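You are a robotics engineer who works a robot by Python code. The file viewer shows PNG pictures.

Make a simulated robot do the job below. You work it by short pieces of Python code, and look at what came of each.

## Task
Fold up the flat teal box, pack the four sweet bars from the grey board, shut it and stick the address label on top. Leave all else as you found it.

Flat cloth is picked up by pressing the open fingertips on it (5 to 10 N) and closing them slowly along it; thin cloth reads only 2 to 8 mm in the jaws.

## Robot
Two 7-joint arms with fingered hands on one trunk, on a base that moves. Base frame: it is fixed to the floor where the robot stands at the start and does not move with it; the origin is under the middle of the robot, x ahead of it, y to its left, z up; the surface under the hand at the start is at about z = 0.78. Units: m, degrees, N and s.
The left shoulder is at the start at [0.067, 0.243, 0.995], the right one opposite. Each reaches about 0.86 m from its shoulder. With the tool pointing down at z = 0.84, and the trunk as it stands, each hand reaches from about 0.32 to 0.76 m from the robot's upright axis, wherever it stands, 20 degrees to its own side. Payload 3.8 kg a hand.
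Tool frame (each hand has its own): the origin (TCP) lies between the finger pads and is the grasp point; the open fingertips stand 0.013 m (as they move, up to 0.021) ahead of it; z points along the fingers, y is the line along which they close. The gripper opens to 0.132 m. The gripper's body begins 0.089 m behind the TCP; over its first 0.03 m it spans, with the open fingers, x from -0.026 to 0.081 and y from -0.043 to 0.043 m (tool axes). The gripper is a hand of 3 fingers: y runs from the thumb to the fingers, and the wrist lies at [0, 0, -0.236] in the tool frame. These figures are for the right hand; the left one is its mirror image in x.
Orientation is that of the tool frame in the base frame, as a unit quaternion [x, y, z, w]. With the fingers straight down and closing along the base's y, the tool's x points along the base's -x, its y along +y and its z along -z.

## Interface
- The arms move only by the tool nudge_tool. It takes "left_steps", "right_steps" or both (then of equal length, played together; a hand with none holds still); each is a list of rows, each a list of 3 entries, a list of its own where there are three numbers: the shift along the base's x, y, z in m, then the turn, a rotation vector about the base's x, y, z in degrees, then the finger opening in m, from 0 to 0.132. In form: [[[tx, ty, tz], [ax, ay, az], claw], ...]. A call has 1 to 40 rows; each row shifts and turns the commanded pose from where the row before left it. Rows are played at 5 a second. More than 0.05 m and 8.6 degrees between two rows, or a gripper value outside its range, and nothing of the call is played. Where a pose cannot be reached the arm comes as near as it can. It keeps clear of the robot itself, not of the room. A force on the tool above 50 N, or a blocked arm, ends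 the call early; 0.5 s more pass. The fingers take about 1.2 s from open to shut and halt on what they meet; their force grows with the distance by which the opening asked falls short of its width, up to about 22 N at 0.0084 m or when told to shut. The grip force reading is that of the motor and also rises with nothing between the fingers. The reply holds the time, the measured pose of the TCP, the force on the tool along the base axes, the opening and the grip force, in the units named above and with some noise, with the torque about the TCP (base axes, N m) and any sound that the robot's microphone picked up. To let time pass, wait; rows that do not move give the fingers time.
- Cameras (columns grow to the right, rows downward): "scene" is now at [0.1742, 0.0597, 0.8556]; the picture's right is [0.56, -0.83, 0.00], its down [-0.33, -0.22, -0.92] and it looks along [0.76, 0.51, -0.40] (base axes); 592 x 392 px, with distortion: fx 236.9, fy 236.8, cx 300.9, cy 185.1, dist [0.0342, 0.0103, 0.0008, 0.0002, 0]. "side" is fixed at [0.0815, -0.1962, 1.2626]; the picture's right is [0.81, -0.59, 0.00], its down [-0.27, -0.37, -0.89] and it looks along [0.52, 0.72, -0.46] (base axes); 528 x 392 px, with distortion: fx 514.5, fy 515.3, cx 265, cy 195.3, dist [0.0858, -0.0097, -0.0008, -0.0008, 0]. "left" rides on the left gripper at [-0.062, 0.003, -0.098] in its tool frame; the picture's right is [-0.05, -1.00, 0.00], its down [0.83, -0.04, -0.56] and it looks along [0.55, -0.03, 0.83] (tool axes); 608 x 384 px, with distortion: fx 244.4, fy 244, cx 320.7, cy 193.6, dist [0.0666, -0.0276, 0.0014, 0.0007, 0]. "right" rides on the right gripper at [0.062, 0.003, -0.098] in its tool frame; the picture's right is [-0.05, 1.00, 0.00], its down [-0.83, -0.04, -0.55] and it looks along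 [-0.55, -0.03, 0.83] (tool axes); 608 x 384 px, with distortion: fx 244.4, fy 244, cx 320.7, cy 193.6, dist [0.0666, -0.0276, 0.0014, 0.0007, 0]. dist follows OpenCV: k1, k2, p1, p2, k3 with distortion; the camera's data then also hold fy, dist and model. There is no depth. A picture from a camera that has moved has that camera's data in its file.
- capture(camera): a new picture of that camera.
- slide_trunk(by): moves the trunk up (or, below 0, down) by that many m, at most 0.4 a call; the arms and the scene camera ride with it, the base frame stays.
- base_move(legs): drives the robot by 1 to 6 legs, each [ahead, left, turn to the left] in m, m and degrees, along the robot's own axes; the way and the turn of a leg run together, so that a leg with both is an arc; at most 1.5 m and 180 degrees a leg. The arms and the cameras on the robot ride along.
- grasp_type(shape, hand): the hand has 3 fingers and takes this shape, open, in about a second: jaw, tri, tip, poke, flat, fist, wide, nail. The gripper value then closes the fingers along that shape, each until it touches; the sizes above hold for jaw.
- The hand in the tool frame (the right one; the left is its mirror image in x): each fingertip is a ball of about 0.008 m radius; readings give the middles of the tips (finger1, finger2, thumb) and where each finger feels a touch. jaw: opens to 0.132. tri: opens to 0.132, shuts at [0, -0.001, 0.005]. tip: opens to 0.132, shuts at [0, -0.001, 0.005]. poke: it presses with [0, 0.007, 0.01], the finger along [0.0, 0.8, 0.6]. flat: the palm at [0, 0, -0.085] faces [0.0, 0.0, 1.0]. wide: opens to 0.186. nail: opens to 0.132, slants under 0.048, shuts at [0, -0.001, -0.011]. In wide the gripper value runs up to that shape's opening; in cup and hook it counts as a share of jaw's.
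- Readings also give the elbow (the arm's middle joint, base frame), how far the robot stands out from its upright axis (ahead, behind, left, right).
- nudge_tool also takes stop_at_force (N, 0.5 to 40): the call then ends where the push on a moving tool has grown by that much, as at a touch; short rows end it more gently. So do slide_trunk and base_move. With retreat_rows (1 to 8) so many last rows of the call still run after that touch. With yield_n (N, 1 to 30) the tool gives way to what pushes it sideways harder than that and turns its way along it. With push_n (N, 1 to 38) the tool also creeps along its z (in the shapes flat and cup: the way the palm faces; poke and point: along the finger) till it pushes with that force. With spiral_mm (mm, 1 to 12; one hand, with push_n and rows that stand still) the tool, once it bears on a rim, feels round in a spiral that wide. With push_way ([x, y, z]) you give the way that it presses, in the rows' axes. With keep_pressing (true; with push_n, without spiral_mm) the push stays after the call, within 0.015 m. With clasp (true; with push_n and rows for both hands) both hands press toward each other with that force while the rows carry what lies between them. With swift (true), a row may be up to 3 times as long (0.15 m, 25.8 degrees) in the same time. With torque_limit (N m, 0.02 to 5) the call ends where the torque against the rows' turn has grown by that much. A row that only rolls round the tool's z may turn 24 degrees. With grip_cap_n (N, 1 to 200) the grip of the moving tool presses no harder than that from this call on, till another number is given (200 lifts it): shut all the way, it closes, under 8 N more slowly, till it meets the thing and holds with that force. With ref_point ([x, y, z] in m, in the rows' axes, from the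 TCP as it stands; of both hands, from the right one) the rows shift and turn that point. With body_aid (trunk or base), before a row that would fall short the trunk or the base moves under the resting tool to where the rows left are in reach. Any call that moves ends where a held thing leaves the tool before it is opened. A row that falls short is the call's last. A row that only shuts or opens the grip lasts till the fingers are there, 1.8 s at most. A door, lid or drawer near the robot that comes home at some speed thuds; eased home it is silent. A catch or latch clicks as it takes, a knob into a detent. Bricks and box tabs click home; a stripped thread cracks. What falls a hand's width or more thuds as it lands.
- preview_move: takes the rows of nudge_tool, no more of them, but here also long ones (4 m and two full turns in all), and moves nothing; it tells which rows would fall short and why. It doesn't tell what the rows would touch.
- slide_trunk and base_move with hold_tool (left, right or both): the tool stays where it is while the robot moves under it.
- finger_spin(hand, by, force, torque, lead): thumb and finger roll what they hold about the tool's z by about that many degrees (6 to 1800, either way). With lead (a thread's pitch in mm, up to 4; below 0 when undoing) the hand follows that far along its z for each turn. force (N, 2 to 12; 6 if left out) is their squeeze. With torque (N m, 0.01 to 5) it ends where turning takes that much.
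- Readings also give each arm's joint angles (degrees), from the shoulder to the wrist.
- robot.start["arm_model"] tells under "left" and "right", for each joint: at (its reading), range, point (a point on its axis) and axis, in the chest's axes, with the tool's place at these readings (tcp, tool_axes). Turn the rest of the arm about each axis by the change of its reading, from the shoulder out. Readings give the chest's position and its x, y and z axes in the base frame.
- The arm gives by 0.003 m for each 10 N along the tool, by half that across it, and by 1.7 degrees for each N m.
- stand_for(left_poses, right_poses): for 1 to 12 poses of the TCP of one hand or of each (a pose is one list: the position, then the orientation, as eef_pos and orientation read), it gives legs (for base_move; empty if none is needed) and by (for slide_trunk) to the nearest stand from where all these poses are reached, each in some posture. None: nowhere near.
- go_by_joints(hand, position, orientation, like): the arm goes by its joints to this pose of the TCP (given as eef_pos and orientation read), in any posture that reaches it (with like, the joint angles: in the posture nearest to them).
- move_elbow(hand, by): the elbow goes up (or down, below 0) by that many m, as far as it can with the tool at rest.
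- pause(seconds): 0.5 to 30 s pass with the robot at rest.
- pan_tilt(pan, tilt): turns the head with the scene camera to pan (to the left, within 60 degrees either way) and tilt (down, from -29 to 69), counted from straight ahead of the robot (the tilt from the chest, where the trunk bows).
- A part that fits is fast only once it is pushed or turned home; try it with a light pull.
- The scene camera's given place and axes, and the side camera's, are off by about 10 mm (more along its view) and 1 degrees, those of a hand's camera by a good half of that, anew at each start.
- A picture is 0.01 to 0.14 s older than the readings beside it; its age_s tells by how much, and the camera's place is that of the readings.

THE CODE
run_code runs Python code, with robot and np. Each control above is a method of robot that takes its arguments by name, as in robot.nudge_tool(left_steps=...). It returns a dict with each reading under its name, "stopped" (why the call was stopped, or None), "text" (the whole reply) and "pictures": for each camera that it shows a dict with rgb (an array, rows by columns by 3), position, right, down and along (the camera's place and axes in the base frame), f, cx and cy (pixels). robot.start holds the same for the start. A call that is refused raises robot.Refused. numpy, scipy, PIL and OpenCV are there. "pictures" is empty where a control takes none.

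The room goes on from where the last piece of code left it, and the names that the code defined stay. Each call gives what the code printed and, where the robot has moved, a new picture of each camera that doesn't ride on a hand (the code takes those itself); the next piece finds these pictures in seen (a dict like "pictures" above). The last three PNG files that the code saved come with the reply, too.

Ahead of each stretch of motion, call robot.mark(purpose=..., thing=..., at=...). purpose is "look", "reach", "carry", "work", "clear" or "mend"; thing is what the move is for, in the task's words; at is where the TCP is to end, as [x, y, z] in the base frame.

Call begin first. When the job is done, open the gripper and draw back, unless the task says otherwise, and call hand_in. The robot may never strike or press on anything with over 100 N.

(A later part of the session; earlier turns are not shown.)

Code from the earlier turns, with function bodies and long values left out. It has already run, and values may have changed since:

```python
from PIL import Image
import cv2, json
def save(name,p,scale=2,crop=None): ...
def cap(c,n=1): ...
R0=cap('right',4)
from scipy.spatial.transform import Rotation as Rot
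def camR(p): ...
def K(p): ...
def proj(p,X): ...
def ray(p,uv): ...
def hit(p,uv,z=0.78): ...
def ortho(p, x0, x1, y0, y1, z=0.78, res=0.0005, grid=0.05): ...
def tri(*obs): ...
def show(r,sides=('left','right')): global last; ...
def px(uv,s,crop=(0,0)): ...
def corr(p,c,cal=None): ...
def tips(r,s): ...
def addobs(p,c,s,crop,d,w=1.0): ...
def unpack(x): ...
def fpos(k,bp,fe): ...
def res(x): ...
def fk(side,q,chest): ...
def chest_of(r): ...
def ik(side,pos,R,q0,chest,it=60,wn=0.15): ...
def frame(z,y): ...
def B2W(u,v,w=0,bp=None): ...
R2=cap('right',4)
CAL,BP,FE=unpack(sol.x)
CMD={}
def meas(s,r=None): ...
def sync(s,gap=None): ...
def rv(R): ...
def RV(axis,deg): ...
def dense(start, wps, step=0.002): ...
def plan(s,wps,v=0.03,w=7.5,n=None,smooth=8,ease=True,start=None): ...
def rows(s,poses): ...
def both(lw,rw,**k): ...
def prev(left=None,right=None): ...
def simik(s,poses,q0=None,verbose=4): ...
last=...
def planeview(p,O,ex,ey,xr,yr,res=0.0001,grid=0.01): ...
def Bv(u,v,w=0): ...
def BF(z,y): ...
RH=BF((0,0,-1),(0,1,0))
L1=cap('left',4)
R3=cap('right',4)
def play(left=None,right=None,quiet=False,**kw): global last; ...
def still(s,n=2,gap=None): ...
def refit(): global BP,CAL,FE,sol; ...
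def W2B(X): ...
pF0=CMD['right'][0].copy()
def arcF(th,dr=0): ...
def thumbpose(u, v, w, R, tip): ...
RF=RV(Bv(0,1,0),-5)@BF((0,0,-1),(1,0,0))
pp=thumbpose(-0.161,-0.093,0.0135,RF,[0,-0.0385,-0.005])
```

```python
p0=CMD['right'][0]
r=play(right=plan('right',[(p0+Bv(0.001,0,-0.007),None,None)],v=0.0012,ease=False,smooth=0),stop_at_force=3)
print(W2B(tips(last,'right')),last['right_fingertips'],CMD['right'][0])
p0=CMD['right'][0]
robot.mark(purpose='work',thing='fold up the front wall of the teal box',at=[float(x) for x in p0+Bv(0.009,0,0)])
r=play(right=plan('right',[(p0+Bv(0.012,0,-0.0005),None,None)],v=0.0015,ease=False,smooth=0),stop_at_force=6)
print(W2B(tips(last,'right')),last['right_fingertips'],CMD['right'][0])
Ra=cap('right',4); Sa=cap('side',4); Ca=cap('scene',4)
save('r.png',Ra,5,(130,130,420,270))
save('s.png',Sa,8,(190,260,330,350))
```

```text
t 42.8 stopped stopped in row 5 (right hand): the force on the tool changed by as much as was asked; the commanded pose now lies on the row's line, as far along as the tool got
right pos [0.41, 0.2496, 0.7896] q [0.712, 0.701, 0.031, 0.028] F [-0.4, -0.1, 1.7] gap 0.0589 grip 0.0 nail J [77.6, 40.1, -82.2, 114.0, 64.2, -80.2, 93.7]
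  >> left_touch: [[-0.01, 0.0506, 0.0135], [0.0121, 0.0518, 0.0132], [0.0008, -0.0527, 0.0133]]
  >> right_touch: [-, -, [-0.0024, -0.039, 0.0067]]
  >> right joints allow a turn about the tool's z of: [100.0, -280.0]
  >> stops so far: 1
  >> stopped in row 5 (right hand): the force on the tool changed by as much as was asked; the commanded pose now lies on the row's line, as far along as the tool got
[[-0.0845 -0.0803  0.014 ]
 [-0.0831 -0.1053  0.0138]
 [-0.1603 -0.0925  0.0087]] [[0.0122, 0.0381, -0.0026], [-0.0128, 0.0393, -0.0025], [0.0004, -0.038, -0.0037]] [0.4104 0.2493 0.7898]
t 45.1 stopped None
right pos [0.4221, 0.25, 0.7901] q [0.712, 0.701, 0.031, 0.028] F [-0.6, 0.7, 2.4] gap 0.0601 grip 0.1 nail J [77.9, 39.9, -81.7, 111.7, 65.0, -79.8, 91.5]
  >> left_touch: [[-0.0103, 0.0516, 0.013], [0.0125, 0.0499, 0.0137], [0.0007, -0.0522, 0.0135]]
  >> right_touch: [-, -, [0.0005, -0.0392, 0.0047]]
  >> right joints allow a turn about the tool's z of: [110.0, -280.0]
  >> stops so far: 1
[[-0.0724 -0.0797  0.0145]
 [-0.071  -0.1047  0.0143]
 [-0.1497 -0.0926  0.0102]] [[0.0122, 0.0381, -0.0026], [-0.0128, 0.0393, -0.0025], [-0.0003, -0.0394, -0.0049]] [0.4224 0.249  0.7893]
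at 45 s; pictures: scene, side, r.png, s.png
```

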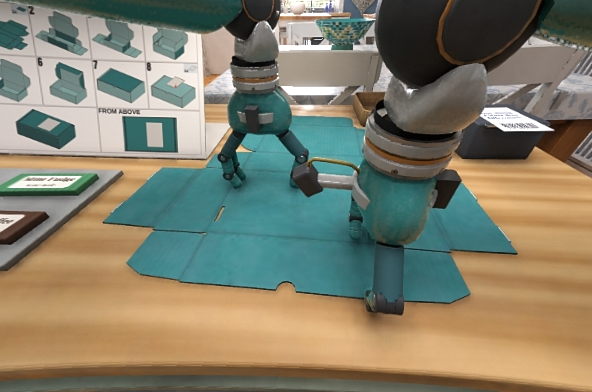

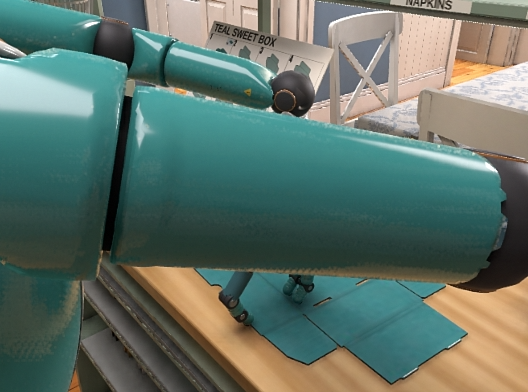

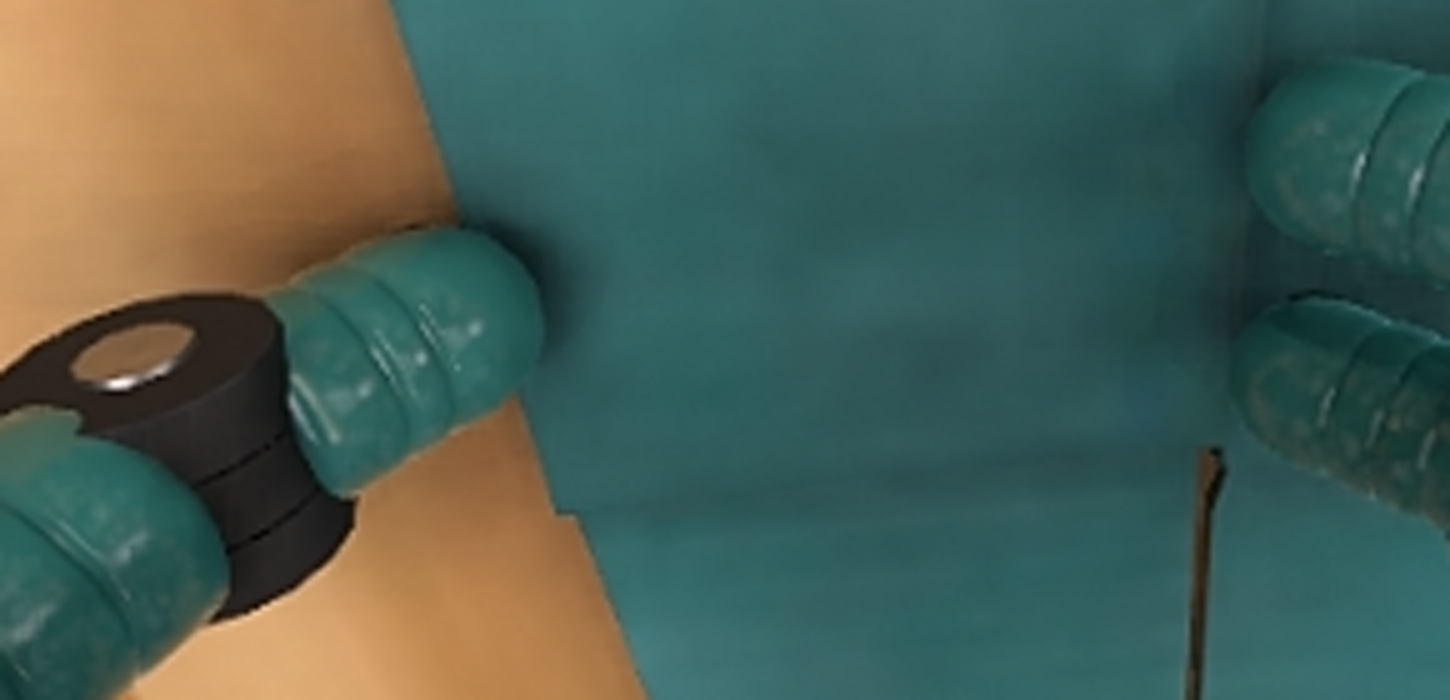

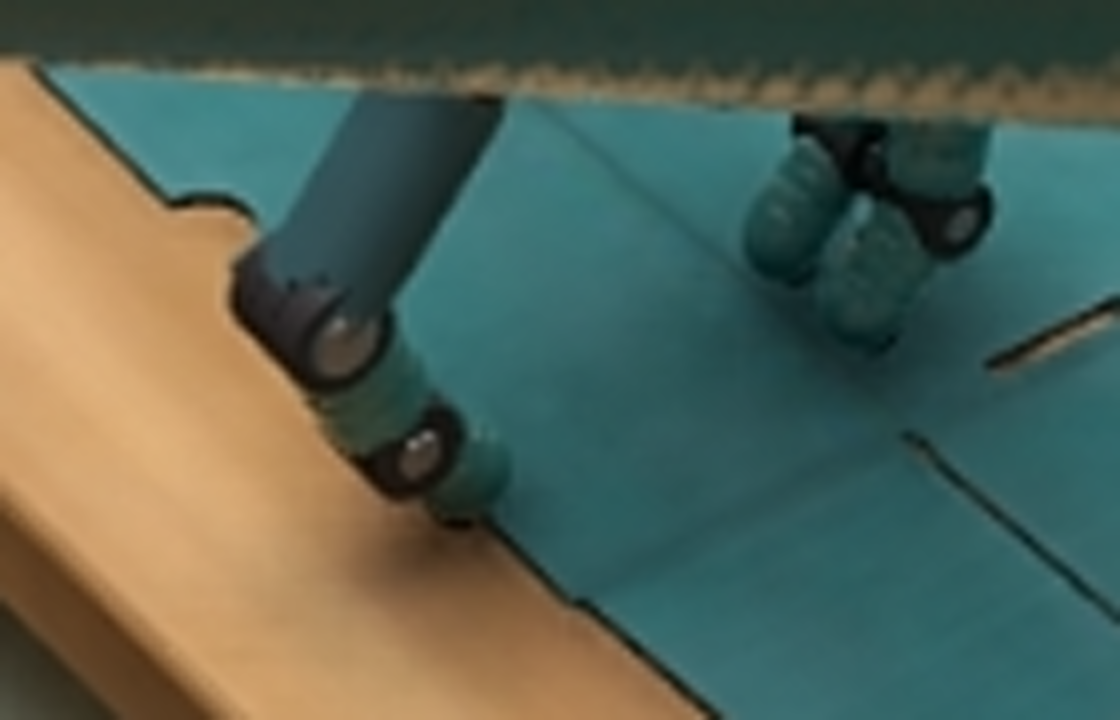

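```python
print(hit(corr(R2,'right'),[px(u,2) for u in [(0,83),(200,42),(400,5)]],0.772))
print(hit(corr(R0,'right'),[px(u,2) for u in [(110,203),(600,137),(1100,75)]],0.772))
print(hit(corr(L1,'left'),[px(u,2) for u in [(360,646),(900,646),(1200,643)]],0.778))
print(hit(corr(R3,'right'),[px(u,2) for u in [(157,5),(345,355),(495,638)]],0.772))
W2,L2,HW=0.079,0.1222,0.0737
def HT(axis,pt,deg):
    R=RV(axis,deg); T=np.eye(4); T[:3,:3]=R; T[:3,3]=np.array(pt)-R@np.array(pt); return T
ANG0=dict(F=0,B=0,Lid=0,T=0,FR=0,FL=0,BR=0,BL=0,DR=0,DL=0,SR=0,SL=0,PR=0,PL=0,IR=0,IL=0,pitch=0,roll=0)
def panels(a):
    a={**ANG0,**a}; T={}; O={}; h=-0.001
    T['bot']=HT((0,1,0),(W2,0,-0.002),a['pitch'])@HT((1,0,0),(0,0,0),a['roll']); O['bot']=[(-W2,-L2),(W2,-L2),(W2,L2),(-W2,L2)]
    T['F']=T['bot']@HT((0,1,0),(-W2,0,h),a['F']); O['F']=[(-W2,-.121),(-W2,.121),(-.1527,.121),(-.1527,.011),(-.143,0),(-.1527,-.011),(-.1527,-.121)]
    T['B']=T['bot']@HT((0,-1,0),(W2,0,h),a['B']); O['B']=[(W2,-.121),(W2,.121),(.1535,.121),(.1535,-.121)]
    T['Lid']=T['B']@HT((0,-1,0),(.1535,0,h),a['Lid']); O['Lid']=[(.1535,-.112),(.1535,.112),(.3071,.112),(.3071,-.112)]
    T['T']=T['Lid']@HT((0,-1,0),(.3071,0,h),a['T']); O['T']=[(.3071,-.108),(.3071,.108),(.358,.107),(.37,.102),(.375,.09),(.375,-.09),(.37,-.102),(.358,-.107)]
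    for S,s in (('L',1),('R',-1)):
        for Wl,f in (('F',-1),('B',1)):
            T[Wl+S]=T[Wl]@HT((s,0,0),(0,s*.121,h),a[Wl+S]); O[Wl+S]=[(f*u,s*v) for u,v in [(.0815,.121),(.0815,.1953),(.1347,.1953),(.1474,.1712),(.1507,.121)]]
        T['D'+S]=T['Lid']@HT((s,0,0),(0,s*.112,h),a['D'+S]); O['D'+S]=[(u,s*v) for u,v in [(.155,.112),(.161,.13),(.172,.144),(.193,.161),(.2209,.177),(.2782,.1762),(.303,.112)]]
        T['S'+S]=T['bot']@HT((s,0,0),(0,s*L2,h),a['S'+S]); O['S'+S]=[(-W2,s*L2),(W2,s*L2),(W2,s*.198),(-W2,s*.198)]
        T['P'+S]=T['S'+S]@HT((s,0,0),(0,s*.198,h),a['P'+S]); O['P'+S]=[(-.078,s*.198),(.078,s*.198),(.078,s*.204),(-.078,s*.204)]
        T['I'+S]=T['P'+S]@HT((s,0,0),(0,s*.204,h),a['I'+S]); O['I'+S]=[(u,s*v) for u,v in [(-.0765,.204),(.0765,.204),(.0735,.2744),(.056,.2744),(.056,.277),(.028,.277),(.028,.2744),(-.028,.2744),(-.028,.277),(-.056,.277),(-.056,.2744),(-.0735,.2744)]]
    return T,O
def TB(bp=None):
    bp=BP if bp is None else bp
    T=np.eye(4); T[:3,:3]=RV((0,0,1),np.degrees(bp[3])); T[:3,3]=bp[:3]; return T
def ppt(name,uv,a,bp=None,T=None):
    T=T or panels(a)[0]; x=np.r_[uv,0,1] if len(uv)==2 else np.r_[uv,1]
    return (TB(bp)@T[name]@x)[:3]
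def overlay(p,c,a,bp=None,s=2,crop=None,extra=None):
    q=corr(p,c); im=p['rgb']; crop=crop or (0,0,im.shape[1],im.shape[0])
    im=cv2.resize(im[crop[1]:crop[3],crop[0]:crop[2]],None,fx=s,fy=s,interpolation=cv2.INTER_CUBIC); ov=im.copy()
    T,O=panels(a)
    for n,o in O.items():
        X=np.array([ppt(n,u,a,bp,T) for u in o+[o[0]]])
        X=np.vstack([np.linspace(X[i],X[i+1],10) for i in range(len(X)-1)])
        uv=(proj(q,X)-np.array(crop[:2])+0.5)*s-0.5
        for i in range(len(uv)-1):
            if np.abs(uv[i:i+2]).max()<5000: cv2.line(ov,tuple((uv[i]*8).round().astype(int).tolist()),tuple((uv[i+1]*8).round().astype(int).tolist()),(255,0,80),1,cv2.LINE_AA,3)
    if extra is not None:
        for uv in (proj(q,np.array(extra))-np.array(crop[:2])+0.5)*s-0.5:
            if np.abs(uv).max()<5000: cv2.circle(ov,tuple(uv.round().astype(int).tolist()),4,(255,255,0),1)
    return cv2.addWeighted(im,0.35,ov,0.65,0)
def sv(n,im): Image.fromarray(im).save(n)
ANG=dict(ANG0)
sv('a.png',overlay(Ca,'scene',ANG,s=3,crop=(80,100,540,330)))
sv('b.png',overlay(R2,'right',ANG,s=3,crop=(110,30,510,310)))
```

```text
[[ 0.3415 -0.065   0.772 ]
 [ 0.3311  0.086   0.772 ]
 [ 0.319   0.2197  0.772 ]]
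[[ 0.3492 -0.1719  0.772 ]
 [ 0.3339  0.0421  0.772 ]
 [ 0.3258  0.233   0.772 ]]
[[0.3097 0.5697 0.778 ]
 [0.3219 0.2283 0.778 ]
 [0.336  0.0477 0.778 ]]
[[0.3153 0.321  0.772 ]
 [0.3191 0.2474 0.772 ]
 [0.3266 0.111  0.772 ]]
at 45 s; pictures: a.png, b.png
```

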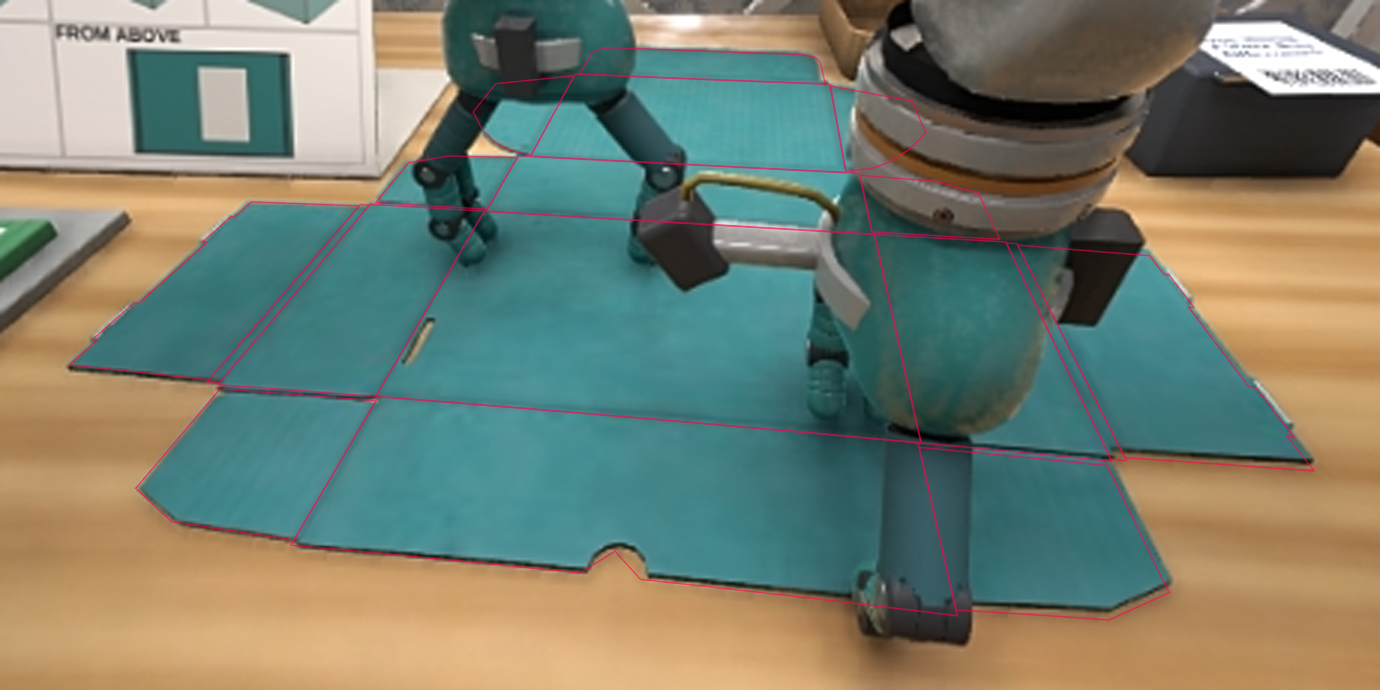

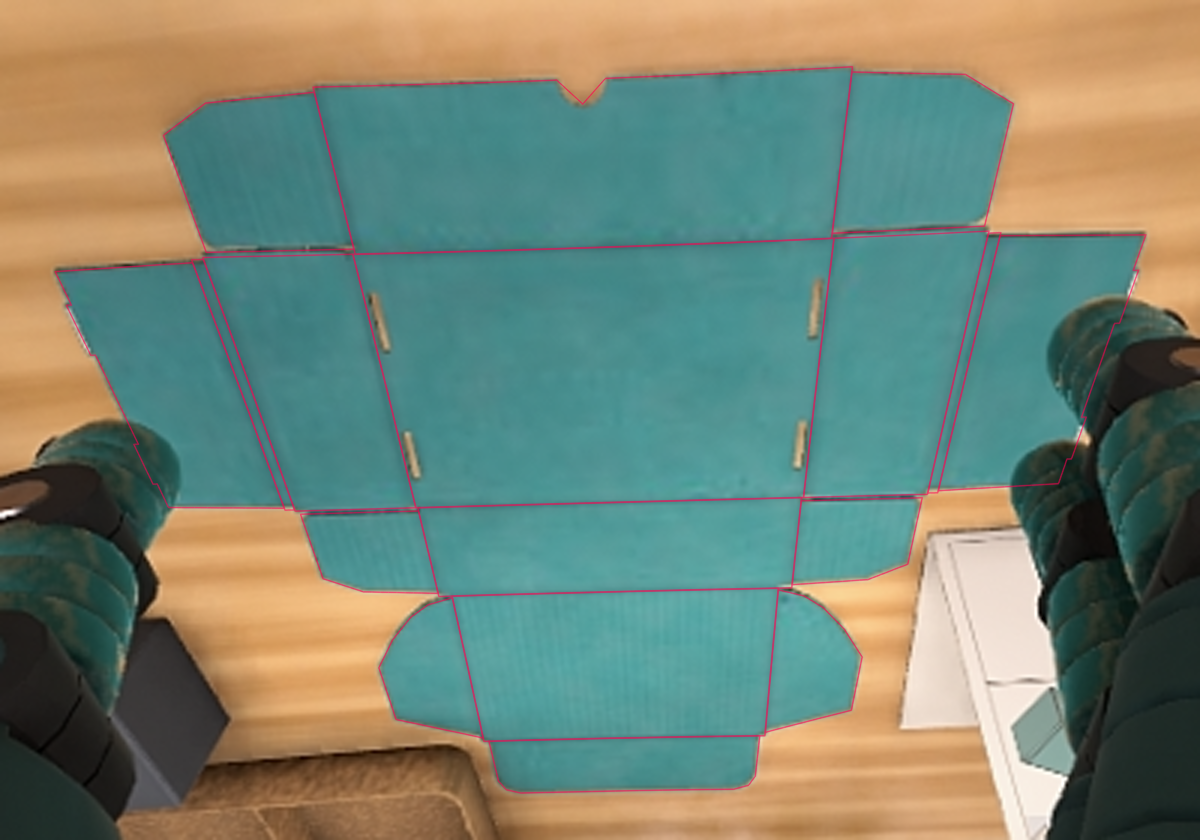

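```python
BPold=BP.copy()
BP2=np.array([0.3665,0.325,0.782,np.radians(3.2)])
def rotv(bp,u0,deg,pose):   # rotate a pose about the box's v axis through u0 (front goes up for deg>0)
    ax=RV((0,0,1),np.degrees(bp[3]))@np.array([0,1.,0]); c=B2W(u0,0,-0.001,bp); Q=RV(ax,deg)
    return (c+Q@(pose[0]-c),Q@pose[1],pose[2])
def bframe(bp,z,y): return RV((0,0,1),np.degrees(bp[3]))@frame(z,y)
ya=np.radians(52)
RP=bframe(BP2,(np.cos(ya),np.sin(ya),0),(0,0,1)); pP=B2W(-0.131,-0.097,-0.001,BP2)
pre=pP-0.06*RP[:,2]
seq=[((0.41,0.24,0.83),RF,0.07),((0.36,0.12,0.90),frame((0.3,0.4,-0.85),(0.6,0.6,0.5)),0.07)]
pl1=plan('right',seq); o=simik('right',pl1,verbose=5)
class Fake(dict): pass
keep=last; fk_=dict(last); fk_['chest position']=list(np.array(last['chest position'])+[-0.08,0,0]); last=fk_
st=[pl1[-1][0]+[-0.08,0,0],pl1[-1][1],0.07]
pl2=plan('right',[(pre+[0,-0.01,0.03],RP,0.06),(pre,RP,0.06),(pP,RP,0.05)]+[rotv(BP2,W2,a,(pP,RP,0)) for a in range(5,121,5)]+[rotv(BP2,W2,a,(pP,RP,0)) for a in range(115,-1,-5)]+[rotv(BP2,-W2,a,(pP,RP,0)) for a in range(5,126,5)],start=st)
o=simik('right',pl2,q0=o[-1][0],verbose=4)
last=keep
```

```text
r 0 [0.418 0.246 0.803] [ 79.  41. -81. 114.  66. -81.  93.] 0.0 0.0 elb [ 0.37 -0.05  1.1 ] wr [0.4  0.25 1.04]
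r 5 [0.383 0.175 0.868] [ 77.  67. -81. 141.  57. -69.  73.] 0.0 0.0 elb [ 0.31 -0.16  1.16] wr [0.32 0.13 1.09]
r 6 [0.376 0.159 0.877] [ 76.  75. -81. 144.  55. -62.  65.] 0.009 1.2 elb [ 0.28 -0.19  1.17] wr [0.32 0.1  1.09]
r 7 [0.37  0.143 0.887] [ 74.  83. -81. 144.  54. -54.  56.] 0.031 3.9 elb [ 0.24 -0.21  1.19] wr [0.32 0.06 1.09]
r 8 [0.363 0.128 0.895] [ 72.  91. -82. 144.  55. -46.  45.] 0.044 5.2 elb [ 0.21 -0.23  1.21] wr [0.32 0.03 1.1 ]
r 9 [0.36 0.12 0.9 ] [ 72.  95. -82. 144.  57. -41.  38.] 0.047 5.5 elb [ 0.19 -0.23  1.22] wr [0.31 0.01 1.1 ]
r 0 [0.276 0.123 0.895] [ 67.  96. -82. 144.  49. -36.  41.] 0.058 6.6 elb [ 0.1  -0.24  1.22] wr [ 0.22 -0.    1.08]
r 1 [0.267 0.127 0.885] [ 57.  98. -81. 144.  30. -29.  50.] 0.065 7.2 elb [ 0.08 -0.24  1.21] wr [ 0.2  -0.02  1.05]
r 2 [0.258 0.132 0.874] [ 43.  97. -75. 144.   4. -23.  65.] 0.054 5.9 elb [ 0.07 -0.25  1.19] wr [ 0.17 -0.03  1.02]
r 3 [0.249 0.137 0.863] [ 25.  93. -65. 144. -23. -19.  82.] 0.024 2.5 elb [ 0.05 -0.25  1.16] wr [ 0.14 -0.03  0.99]
r 4 [0.24  0.142 0.852] [  5.  86. -49. 142. -48. -13.  96.] 0.0 0.0 elb [ 0.   -0.26  1.12] wr [ 0.12 -0.03  0.96]
r 8 [0.207 0.165 0.802] [-27.  26.  -9. 113. -53.  48.  63.] 0.0 0.0 elb [-0.2  -0.07  0.93] wr [ 0.07 -0.03  0.8 ]
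r 12 [0.242 0.221 0.794] [-19.  25. -18. 113. -60.  37.  72.] 0.0 0.0 elb [-0.16 -0.06  0.9 ] wr [0.11 0.03 0.8 ]
r 16 [0.269 0.222 0.886] [ 27.  76. -65. 140. -47. -16. 117.] 0.0 0.0 elb [ 0.07 -0.23  1.07] wr [0.15 0.03 0.96]
r 20 [0.344 0.227 0.962] [  99.   83. -110.  135.   18.   -1.  114.] 0.0 0.0 elb [ 0.18 -0.19  1.25] wr [0.28 0.04 1.09]
r 24 [0.447 0.232 0.991] [ 127.   56. -141.   97.   26.   42.  150.] 0.0 0.0 elb [ 0.26 -0.06  1.34] wr [0.45 0.05 1.14]
r 27 [0.526 0.237 0.977] [ 113.   34. -147.   49.   32.   81.  172.] 0.0 2.3 elb [0.32 0.03 1.24] wr [0.59 0.05 1.11]
r 28 [0.549 0.238 0.966] [ 100.   25. -147.   19.   37.   97.  172.] 0.01 15.9 elb [0.33 0.06 1.16] wr [0.62 0.06 1.1 ]
r 29 [0.536 0.237 0.972] [ 108.   30. -147.   37.   35.   88.  172.] 0.012 7.8 elb [0.33 0.04 1.21] wr [0.61 0.06 1.11]
r 32 [0.458 0.233 0.991] [ 127.   53. -143.   92.   27.   47.  153.] 0.0 0.0 elb [ 0.27 -0.05  1.33] wr [0.47 0.05 1.14]
r 36 [0.354 0.227 0.967] [ 107.   81. -118.  132.   22.    3.  115.] 0.0 0.0 elb [ 0.19 -0.18  1.27] wr [0.3  0.04 1.1 ]
r 40 [0.275 0.223 0.895] [ 27.  77. -61. 142. -29. -15. 104.] 0.0 0.0 elb [ 0.07 -0.24  1.08] wr [0.16 0.03 0.97]
r 44 [0.242 0.221 0.794] [-19.  27. -19. 113. -59.  36.  70.] 0.0 0.0 elb [-0.16 -0.07  0.9 ] wr [0.11 0.03 0.8 ]
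r 48 [0.246 0.221 0.804] [ -2.  56. -42. 126. -71.   3. 119.] 0.0 0.0 elb [-0.05 -0.19  0.97] wr [0.13 0.03 0.87]
r 52 [0.264 0.222 0.824] [ 50.  76. -88. 133. -26. -11. 125.] 0.0 0.0 elb [ 0.14 -0.22  1.1 ] wr [0.19 0.03 0.94]
r 56 [0.289 0.223 0.833] [  88.   70. -117.  123.    6.    8.  136.] 0.0 0.0 elb [ 0.23 -0.17  1.19] wr [0.29 0.04 0.98]
r 60 [0.315 0.225 0.828] [ 101.   54. -133.  100.   16.   40.  158.] 0.0 0.0 elb [ 0.29 -0.09  1.21] wr [0.39 0.04 0.96]
r 62 [0.323 0.225 0.824] [ 100.   48. -136.   91.   19.   52.  166.] 0.0 0.0 elb [ 0.3  -0.06  1.2 ] wr [0.42 0.04 0.94]
at 45 s; pictures: none, as the robot has not moved
```

```python
def sub(pl,n): 
    return [pl[i] for i in np.linspace(0,len(pl)-1,min(n,len(pl))).round().astype(int)]
def shifted(pl,d): return [[p+np.array(d),R,g] for p,R,g in pl]
for back in (0.08,0.13):
  for yaw,ysign in ((52,1),(40,1),(60,1),(52,-1)):
    ya=np.radians(yaw); RP=bframe(BP2,(np.cos(ya),np.sin(ya),0),(0,0,ysign)); pP=B2W(-0.131,-0.10,-0.001,BP2); pre=pP-0.05*RP[:,2]
    st=[CMD['right'][0]+[0,0,0.04],RF,0.06]
    a=plan('right',[(pre+[back,0,0.03],RP,0.06),(pre+[back,0,0],RP,0.06),(pP+[back,0,0],RP,0.05)],start=st)
    arc=[rotv(BP2,W2,t,(pP,RP,0)) for t in list(range(10,121,10))+list(range(100,-1,-20))]+[rotv(BP2,-W2,t,(pP,RP,0)) for t in range(15,121,15)]
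    pl=[st]+sub(a,10)+shifted(arc,[back,0,0])
    print('back',back,'yaw',yaw,ysign,len(pl)); prev(right=pl)
```

```text
back 0.08 yaw 52 1 37
PREVIEW: right hand would fall short: row 23 (row 23: the arm is stretched; short by 0.013 m and 3.0 degrees; another posture of the arm reaches the last pose; with body_aid the robot looks for a place from which the rows are in reach)
right fingertips at the last pose, as now bent (base frame): [[0.439, 0.231, 0.816], [0.43, 0.215, 0.8], [0.368, 0.218, 0.848]]
back 0.08 yaw 40 1 37
PREVIEW: right hand would fall short: row 6, 7, 8, 9, 14, 15, 16, 17, 18, 19, 20, 21, 22, 23, 24, 25, 26, 27, 28 (row 6: the arm would meet the robot's body; short by 0.015 m and 9.0 degrees; another posture of the arm reaches the last pose; with body_aid the robot looks for a place from which the rows are in reach)
right fingertips at the last pose, as now bent (base frame): [[0.438, 0.233, 0.815], [0.432, 0.214, 0.802], [0.368, 0.219, 0.848]]
back 0.08 yaw 60 1 37
PREVIEW: right hand would fall short: row 23 (row 23: joint 3, 7 at its end (1 is at the shoulder); short by 0.026 m and 7.0 degrees; another posture of the arm reaches the last pose; with body_aid the robot looks for a place from which the rows are in reach)
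right fingertips at the last pose, as now bent (base frame): [[0.439, 0.229, 0.817], [0.43, 0.216, 0.799], [0.367, 0.218, 0.847]]
back 0.08 yaw 52 -1 37
PREVIEW: right hand would fall short: row 19, 20, 21, 22, 23, 24, 25, 36, 37 (row 19: joint 5, 7 at its end (1 is at the shoulder); short by 0.007 m and 2.0 degrees; another posture of the arm reaches the last pose; with body_aid the robot looks for a place from which the rows are in reach)
right fingertips at the last pose, as now bent (base frame): [[0.365, 0.211, 0.838], [0.373, 0.227, 0.855], [0.437, 0.222, 0.808]]
back 0.13 yaw 52 1 37
PREVIEW: right hand would fall short: row 22, 23, 24 (row 22: joint 3, 7 at its end (1 is at the shoulder); short by 0.018 m and 5.0 degrees; another posture of the arm reaches the last pose; with body_aid the robot looks for a place from which the rows are in reach)
right fingertips at the last pose, as now bent (base frame): [[0.489, 0.231, 0.816], [0.48, 0.215, 0.8], [0.417, 0.218, 0.848]]
back 0.13 yaw 40 1 37
PREVIEW: right hand would fall short: row 22, 23, 24 (row 22: the arm is stretched; short by 0.009 m and 3.0 degrees; another posture of the arm reaches the last pose; with body_aid the robot looks for a place from which the rows are in reach)
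right fingertips at the last pose, as now bent (base frame): [[0.488, 0.233, 0.815], [0.482, 0.214, 0.802], [0.418, 0.219, 0.848]]
back 0.13 yaw 60 1 37
PREVIEW: right hand would fall short: row 14, 15, 16, 17, 22, 23, 24 (row 14: joint 7 at its end (1 is at the shoulder); short by 0.016 m and 4.0 degrees; another posture of the arm reaches the last pose; with body_aid the robot looks for a place from which the rows are in reach)
right fingertips at the last pose, as now bent (base frame): [[0.49, 0.229, 0.817], [0.48, 0.216, 0.799], [0.418, 0.218, 0.847]]
back 0.13 yaw 52 -1 37
PREVIEW: right hand would fall short: row 19, 20, 21, 22, 23, 24, 25, 36, 37 (row 19: joint 5, 7 at its end (1 is at the shoulder); short by 0.007 m and 2.0 degrees; another posture of the arm reaches the last pose; with body_aid the robot looks for a place from which the rows are in reach)
right fingertips at the last pose, as now bent (base frame): [[0.415, 0.211, 0.838], [0.423, 0.227, 0.855], [0.487, 0.222, 0.808]]
at 45 s; pictures: scene, side
```

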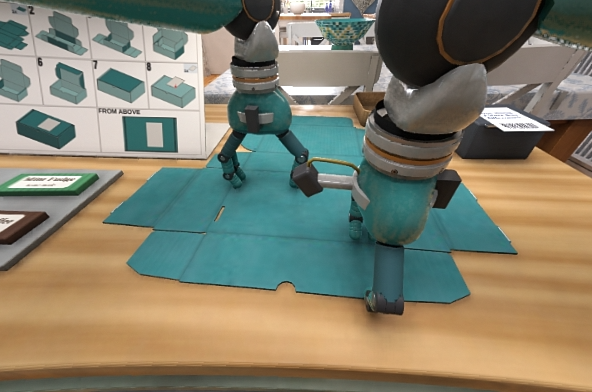

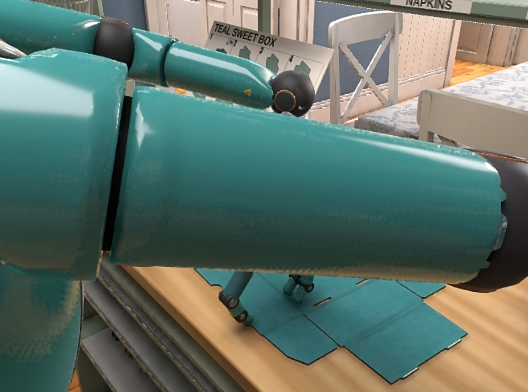

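```python
SHAPE={'left':'nail','right':'nail'}
def hand_spheres(s,gap,shape):
    k=0 if shape!='nail' else float(np.interp(gap,[0.048,0.053,0.06,0.075],[1,0.9,0.5,0]))
    out=[]; m=1 if s=='right' else -1
    for nm,x,sg,rt in (('f1',0.012,1,0.0085),('f2',-0.012,1,0.0085),('th',0,-1,0.0092)):
        tip=np.array([gap/2+0.0085,0.0045-0.0157*k]); sl=np.radians((1-k)*np.interp(gap,[0,0.08,0.132],[20,10,-5])+70*k)
        dip=tip+0.022*np.array([np.sin(sl),-np.cos(sl)]); base=np.array([0.03,-0.091]); d=dip-base; D=min(np.linalg.norm(d),0.0849)
        a=(0.052**2-0.033**2+D*D)/(2*D); h=np.sqrt(max(0,0.052**2-a*a)); e=d/np.linalg.norm(d); pip=base+a*e+h*np.array([e[1],-e[0]])
        for lab,A,B_,r0,r1,n in (('tip',tip,dip,rt,0.0105,4),('mid',dip,pip,0.0115,0.013,4),('prox',pip,base,0.013,0.012,5)):
            for t in np.linspace(0,1,n,endpoint=False):
                q=A+(B_-A)*t; out.append((nm+lab+('0' if t==0 else ''),m*x,sg*q[0],q[1],r0+(r1-r0)*t))
    for y in (-0.02,0,0.02):
        for z in (-0.113,-0.13): out.append(('body',0,y,z,0.028))
    for z in (-0.16,-0.185,-0.21): out.append(('neck',0,0,z,0.036))
    out.append(('wrist',0,0,-0.236,0.043)); out.append(('cam',m*0.066,0,-0.103,0.019)); out.append(('camarm',m*0.042,0,-0.113,0.01))
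    for z in (-0.117,-0.135): out.append(('box',-m*0.036,0,z,0.012))
    return [o[0] for o in out],np.array([o[1:4] for o in out]),np.array([o[4] for o in out])
def poly_dist(Q,o):
    o=np.array(o); A=o; Bq=np.roll(o,-1,0); d=Bq-A
    t=np.clip((((Q[:,None,:2]-A)*d).sum(-1))/(d*d).sum(-1),0,1); e=np.linalg.norm(Q[:,None,:2]-(A+t[...,None]*d),axis=-1).min(1)
    x,y=Q[:,0:1],Q[:,1:2]
    ins=(((A[:,1]>y)!=(Bq[:,1]>y))&(x<d[:,0]*(y-A[:,1])/np.where(d[:,1]==0,1e-9,d[:,1])+A[:,0])).sum(1)%2==1
    return np.hypot(np.where(ins,0,e),Q[:,2]+0.001)-0.001
def clear(s,pose,a=None,bp=None,shape=None,thr=0.006,other=None,skip=()):
    nm,C,r_=hand_spheres(s,pose[2],shape or SHAPE[s]); X=pose[0]+C@pose[1].T; out={}
    xe=0.320-0.055*(X[:,1]-0.24); out['table']=np.hypot(np.maximum(0,xe-X[:,0]),np.maximum(0,X[:,2]-0.780))-r_
    if a is not None:
        T,O=panels(a)
        for n,o in O.items():
            Ti=np.linalg.inv(TB(bp)@T[n]); out[n]=poly_dist(X@Ti[:3,:3].T+Ti[:3,3],o)-r_
    if other is not None:
        so='left' if s=='right' else 'right'; n2,C2_,r2=hand_spheres(so,other[2],SHAPE[so]); Y=other[0]+C2_@other[1].T
        out['otherhand']=(np.linalg.norm(X[:,None]-Y[None],axis=-1)-r2).min(1)-r_-0.01
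    res_=[]
    for n,d in out.items():
        if n in skip: continue
        i=np.argmin(d)
        if d[i]<thr: res_.append('%s:%s %.0f'%(n,nm[i],d[i]*1000))
    return res_
def chk(s,pl,a=None,bp=None,every=1,**k):
    for i,p in enumerate(pl):
        if i%every==0 or i==len(pl)-1:
            c=clear(s,p,a(i) if callable(a) else a,bp,**k)
            if c: print(' ',s[0],i,c)
ya=np.radians(53); RP=bframe(BP2,(np.cos(ya),np.sin(ya),0),(0,0,1)); pP=B2W(-0.131,-0.098,-0.001,BP2)
BACK=0.085
pre=pP-0.055*RP[:,2]+[BACK,0,0]
p0=CMD['right'][0]
def slerp(Ra_,Rb_,t): return Rot.from_rotvec(rv(Rb_@Ra_.T)*t).as_matrix()@Ra_
plR=plan('right',[(p0+[-0.005,0,0.03],RF,0.06),((0.35,0.21,0.86),slerp(RF,RP,0.45),0.07),(pre+[0,0,0.05],slerp(RF,RP,0.85),0.07),(pre+[0,0,0.005],RP,0.07)])
print(len(plR)); chk('right',plR,ANG,other=CMD['left']); simik('right',plR,verbose=3); prev(right=plR)
```

```text
16
r 0 [0.42  0.249 0.804] [ 79.  41. -81. 114.  66. -81.  93.] 0.0 0.0 elb [ 0.38 -0.04  1.1 ] wr [0.4  0.25 1.04]
r 3 [0.391 0.234 0.835] [ 77.  50. -84. 135.  47. -78.  99.] 0.0 0.0 elb [ 0.35 -0.09  1.11] wr [0.32 0.2  1.06]
r 5 [0.37  0.221 0.848] [ 71.  57. -88. 144.  25. -76. 100.] 0.02 2.7 elb [ 0.32 -0.13  1.1 ] wr [0.27 0.15 1.04]
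r 6 [0.359 0.215 0.855] [ 67.  62. -91. 144.  12. -74.  98.] 0.056 7.3 elb [ 0.3  -0.16  1.1 ] wr [0.27 0.13 1.02]
r 7 [0.348 0.209 0.859] [ 61.  67. -94. 144.  -2. -69.  97.] 0.081 10.2 elb [ 0.27 -0.18  1.09] wr [0.25 0.1  0.99]
r 8 [0.338 0.202 0.854] [ 55.  71. -97. 144. -18. -62.  97.] 0.075 9.2 elb [ 0.24 -0.2   1.09] wr [0.22 0.07 0.97]
r 9 [0.328 0.196 0.848] [ 48.  74. -99. 144. -35. -55. 100.] 0.05 6.1 elb [ 0.21 -0.22  1.08] wr [0.19 0.05 0.95]
r 10 [0.319 0.189 0.843] [ 41.  75. -98. 144. -52. -49. 107.] 0.015 1.8 elb [ 0.19 -0.23  1.08] wr [0.17 0.04 0.94]
r 12 [0.299 0.176 0.833] [ 31.  77. -95. 135. -89. -43. 129.] 0.0 0.0 elb [ 0.15 -0.23  1.07] wr [0.15 0.   0.89]
r 15 [0.296 0.174 0.786] [  31.   66.  -99.  111. -120.  -56.  151.] 0.0 0.0 elb [ 0.16 -0.21  1.02] wr [ 0.16 -0.02  0.79]
PREVIEW: right hand would fall short: row 6, 7, 8, 9, 10, 11, 12, 13, 14 (row 6: joint 4 at its end (1 is at the shoulder); short by 0.006 m and 3.0 degrees; another posture of the arm reaches the last pose; with body_aid the robot looks for a place from which the rows are in reach)
right fingertips at the last pose, as now bent (base frame): [[0.285, 0.179, 0.823], [0.305, 0.165, 0.823], [0.295, 0.171, 0.745]]
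at 45 s; pictures: scene, side
```

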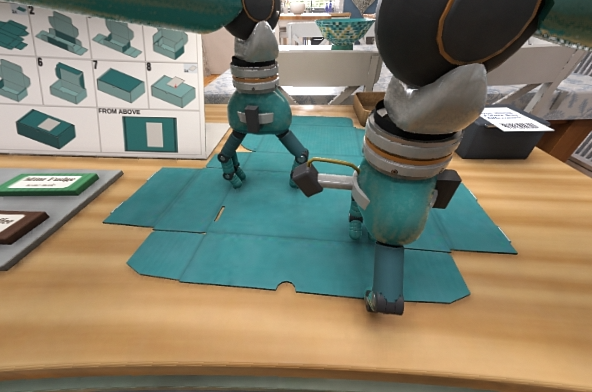

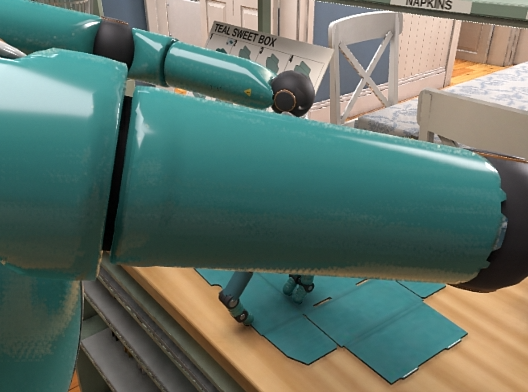

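```python
BACK=0.09
pre=pP-0.055*RP[:,2]+[BACK,0,0]
Rm=frame((0.25,0.68,-0.68),(0.75,0.3,0.58)); Rm2=frame((0.5,0.82,-0.25),(0.25,0.15,0.95))
plR=plan('right',[(p0+[-0.003,-0.003,0.025],RF,0.06),((0.385,0.20,0.835),Rm,0.06),(pre+[0.005,-0.005,0.04],Rm2,0.07),(pre+[0,0,0.003],RP,0.07)])
print(len(plR)); chk('right',plR,ANG,other=CMD['left']); o=simik('right',plR,verbose=3); _=prev(right=plR)
```

```text
17
  r 11 ['table:thtip0 4']
r 0 [0.421 0.247 0.804] [ 79.  41. -81. 114.  66. -81.  93.] 0.0 0.0 elb [ 0.38 -0.04  1.1 ] wr [0.4  0.25 1.04]
r 3 [0.407 0.23  0.822] [ 73.  55. -80. 129.  55. -67.  85.] 0.0 0.0 elb [ 0.34 -0.12  1.11] wr [0.36 0.17 1.05]
r 6 [0.394 0.212 0.83 ] [ 63.  70. -80. 135.  45. -41.  69.] 0.0 0.0 elb [ 0.27 -0.19  1.12] wr [0.33 0.09 1.02]
r 9 [0.368 0.194 0.832] [ 45.  79. -75. 135.  26. -17.  60.] 0.0 0.0 elb [ 0.2  -0.23  1.11] wr [0.29 0.02 0.98]
r 12 [0.323 0.176 0.824] [ -0.  71. -43. 132.  -9.   1.  58.] 0.0 0.0 elb [ 0.06 -0.23  1.04] wr [ 0.21 -0.01  0.91]
r 15 [0.302 0.173 0.792] [-16.  48. -30. 113. -19.  30.  40.] 0.0 0.0 elb [-0.04 -0.17  0.96] wr [ 0.17 -0.02  0.81]
r 16 [0.301 0.174 0.784] [-16.  44. -29. 109. -19.  36.  36.] 0.0 0.0 elb [-0.05 -0.15  0.95] wr [ 0.17 -0.02  0.78]
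PREVIEW: every row is in reach
right fingertips at the last pose, as now bent (base frame): [[0.291, 0.179, 0.821], [0.311, 0.166, 0.821], [0.3, 0.172, 0.743]]
at 45 s; pictures: scene, side
```

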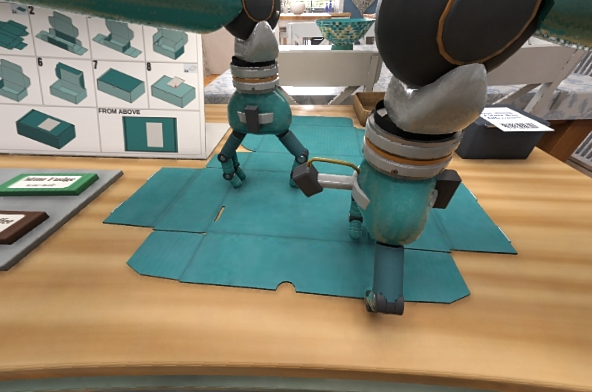

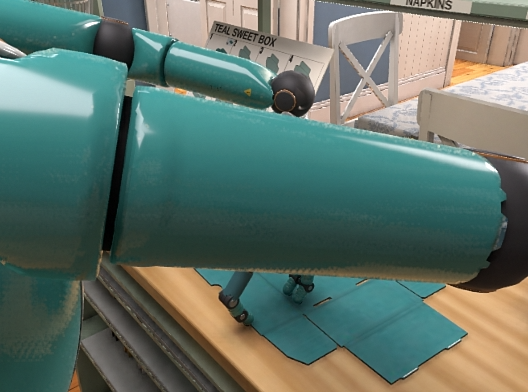

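```python
robot.mark(purpose='reach',thing='back wall of the teal box, to slide the blank over the counter edge',at=[float(x) for x in B2W(0.125,0.035,0.02)])
sync('left',0.08); CMD['left'][1]=RH
RHt=RV(Bv(0,1,0),-11)@RH
wl=[(CMD['left'][0]+[0.005,0,0.022],RH,0.085),(B2W(0.122,0.035,0.034),RHt,0.118)]
wr=[(p0+[-0.003,-0.003,0.028],RF,0.06),((0.385,0.20,0.845),Rm,0.06),(pre+[0.003,-0.005,0.052],Rm2,0.07),(pre+[0,0,0.003],RP,0.07)]
a,b=both(wl,wr); chk('right',b,ANG); _=prev(left=a,right=b)
r=play(left=a,right=b); print(CMD['left'][0],CMD['right'][0],tips(last,'left'))
```

```text
PREVIEW: every row is in reach
left fingertips at the last pose, as now bent (base frame): [[0.669, 0.422, 0.8], [0.645, 0.423, 0.797], [0.655, 0.325, 0.799]]
right fingertips at the last pose, as now bent (base frame): [[0.291, 0.179, 0.821], [0.311, 0.165, 0.821], [0.3, 0.171, 0.743]]
t 49.0 stopped None
left pos [0.654, 0.3752, 0.8034] q [0.009, 0.996, 0.0, 0.094] F [-0.2, 0.3, 0.1] gap 0.1182 grip 0.0 nail J [83.1, 26.0, -71.7, 58.2, -110.5, 73.2, -40.5]
right pos [0.3021, 0.1746, 0.7851] q [0.205, 0.675, 0.678, 0.208] F [-0.3, -0.4, 0.0] gap 0.0698 grip 0.1 nail J [-15.4, 45.0, -29.9, 108.6, -16.8, 35.5, 34.2]
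  >> left joints allow a turn about the tool's z of: [130.0, -230.0]
  >> right joints allow a turn about the tool's z of: [200.0, -240.0]
  >> stops so far: 1
[0.6568 0.3722 0.8155] [0.3006 0.1741 0.784 ] [[0.6679 0.4419 0.8011]
 [0.6444 0.4429 0.7954]
 [0.6534 0.3063 0.7994]]
at 49 s; pictures: scene, side
```

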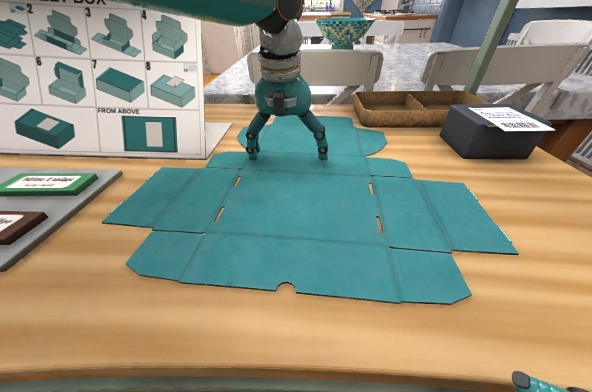

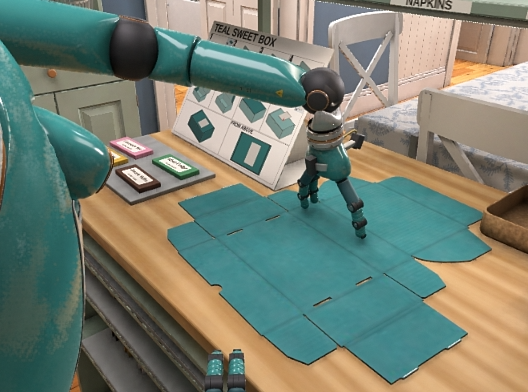

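```python
sync('left',0.118); CMD['left'][1]=RHt
Rr=RV((1,0,0),1.5)@RHt
pl0=CMD['left'][0]
robot.mark(purpose='carry',thing='flat teal box, front wall over the counter edge',at=[0.574,0.370,0.795])
r=play(left=plan('left',[(pl0+[0,0,-0.005],Rr,None)],n=2)+[[pl0+[0,0,-0.005],Rr,0.118]]*2,push_n=9,push_way=[0,0,-1],keep_pressing=True)
z=CMD['left'][0][2]
Rend=RV((1,0,0),0.5)@RV((0,0,1),3.8)@RH
r=play(left=plan('left',[((0.574,0.370,z-0.002),Rend,None)],v=0.012),push_n=9,push_way=[0,0,-1],keep_pressing=True)
print(tips(last,'left'))
```

```text
t 50.0 stopped None
left pos [0.6553, 0.3724, 0.7971] q [0.01, 0.995, 0.008, 0.096] F [-1.7, 1.4, 13.4] gap 0.1182 grip 0.0 nail J [83.1, 24.6, -72.4, 56.2, -111.1, 72.9, -40.9]
  >> left_mean force: [-1.11, 0.74, 13.0]
  >> left_touch: [-, [0.0161, 0.0731, 0.0131], [0.0047, -0.0755, 0.0117]]
  >> right_mean force: [-0.31, -0.59, 0.03]
  >> left joints allow a turn about the tool's z of: [130.0, -230.0]
  >> stops so far: 1
t 52.1 stopped None
left pos [0.5775, 0.3691, 0.7949] q [-0.027, 1.0, 0.001, 0.005] F [3.6, 0.0, 8.7] gap 0.1175 grip 0.2 nail J [80.4, 29.1, -71.3, 69.9, -105.2, 81.4, -30.5]
  >> left_touch: [[-0.0088, 0.072, 0.0137], [0.0142, 0.0708, 0.0134], [0.0025, -0.074, 0.0118]]
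  >> left joints allow a turn about the tool's z of: [140.0, -210.0]
  >> stops so far: 1
[[0.5859 0.4366 0.7904]
 [0.5623 0.435  0.79  ]
 [0.5814 0.3012 0.7914]]
at 52 s; pictures: scene, side
```

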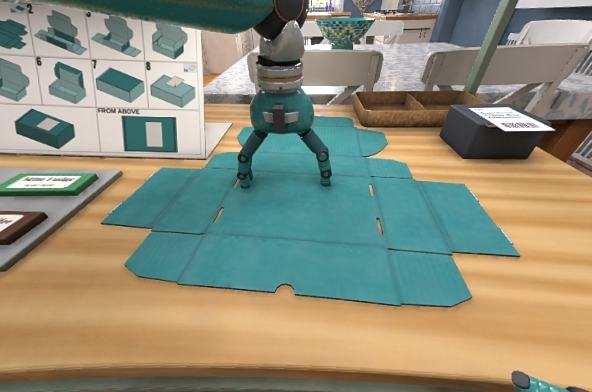

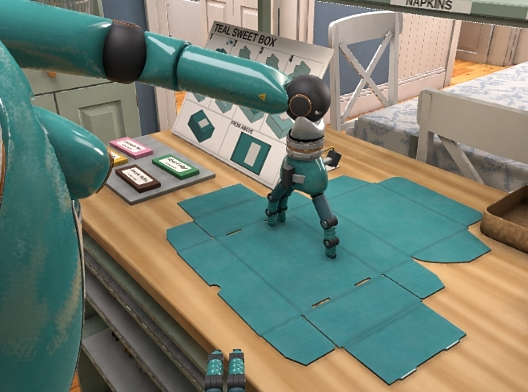

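```python
def truecmd(s):
    # read the robot's own commanded position from a still preview
    import re
    r=robot.preview_move(**{s+'_steps':[[[0,0,0],[0,0,0],float(CMD[s][2])]]})
    m=re.search(s+r' fingertips at the last pose.*?: (\[\[.*?\]\])',r['text']); X=np.array(json.loads(m.group(1)))
    return (X-np.array(last[s+'_fingertips'])@CMD[s][1].T).mean(0)
robot.mark(purpose='mend',thing='flat teal box: press it with the pads',at=[0.575,0.355,0.777])
r=robot.grasp_type(shape='wide',hand='left'); show(r,['left']); SHAPE['left']='wide'; CMD['left'][2]=0.186
print(last['left_fingertips'],tips(last,'left'),truecmd('left'),CMD['left'][0])
CMD['left'][0]=truecmd('left')
save('c.png',cap('scene',3),5,(190,90,380,220))
```

```text
t 53.0 stopped None
left pos [0.5746, 0.3688, 0.7908] q [-0.025, 1.0, 0.005, 0.001] F [0.7, 0.2, 0.2] gap 0.1847 grip 0.1 wide J [80.2, 28.9, -71.6, 69.8, -105.3, 81.5, -30.5]
  >> stops so far: 1
[[-0.0117, 0.1018, -0.0114], [0.012, 0.0993, -0.0114], [-0.0001, -0.1013, -0.015]] [[0.5812 0.4709 0.8032]
 [0.5576 0.4673 0.8032]
 [0.5797 0.2675 0.8048]] [0.5747 0.3686 0.7904] [0.574  0.37   0.7964]
at 53 s; pictures: scene, side, c.png
```

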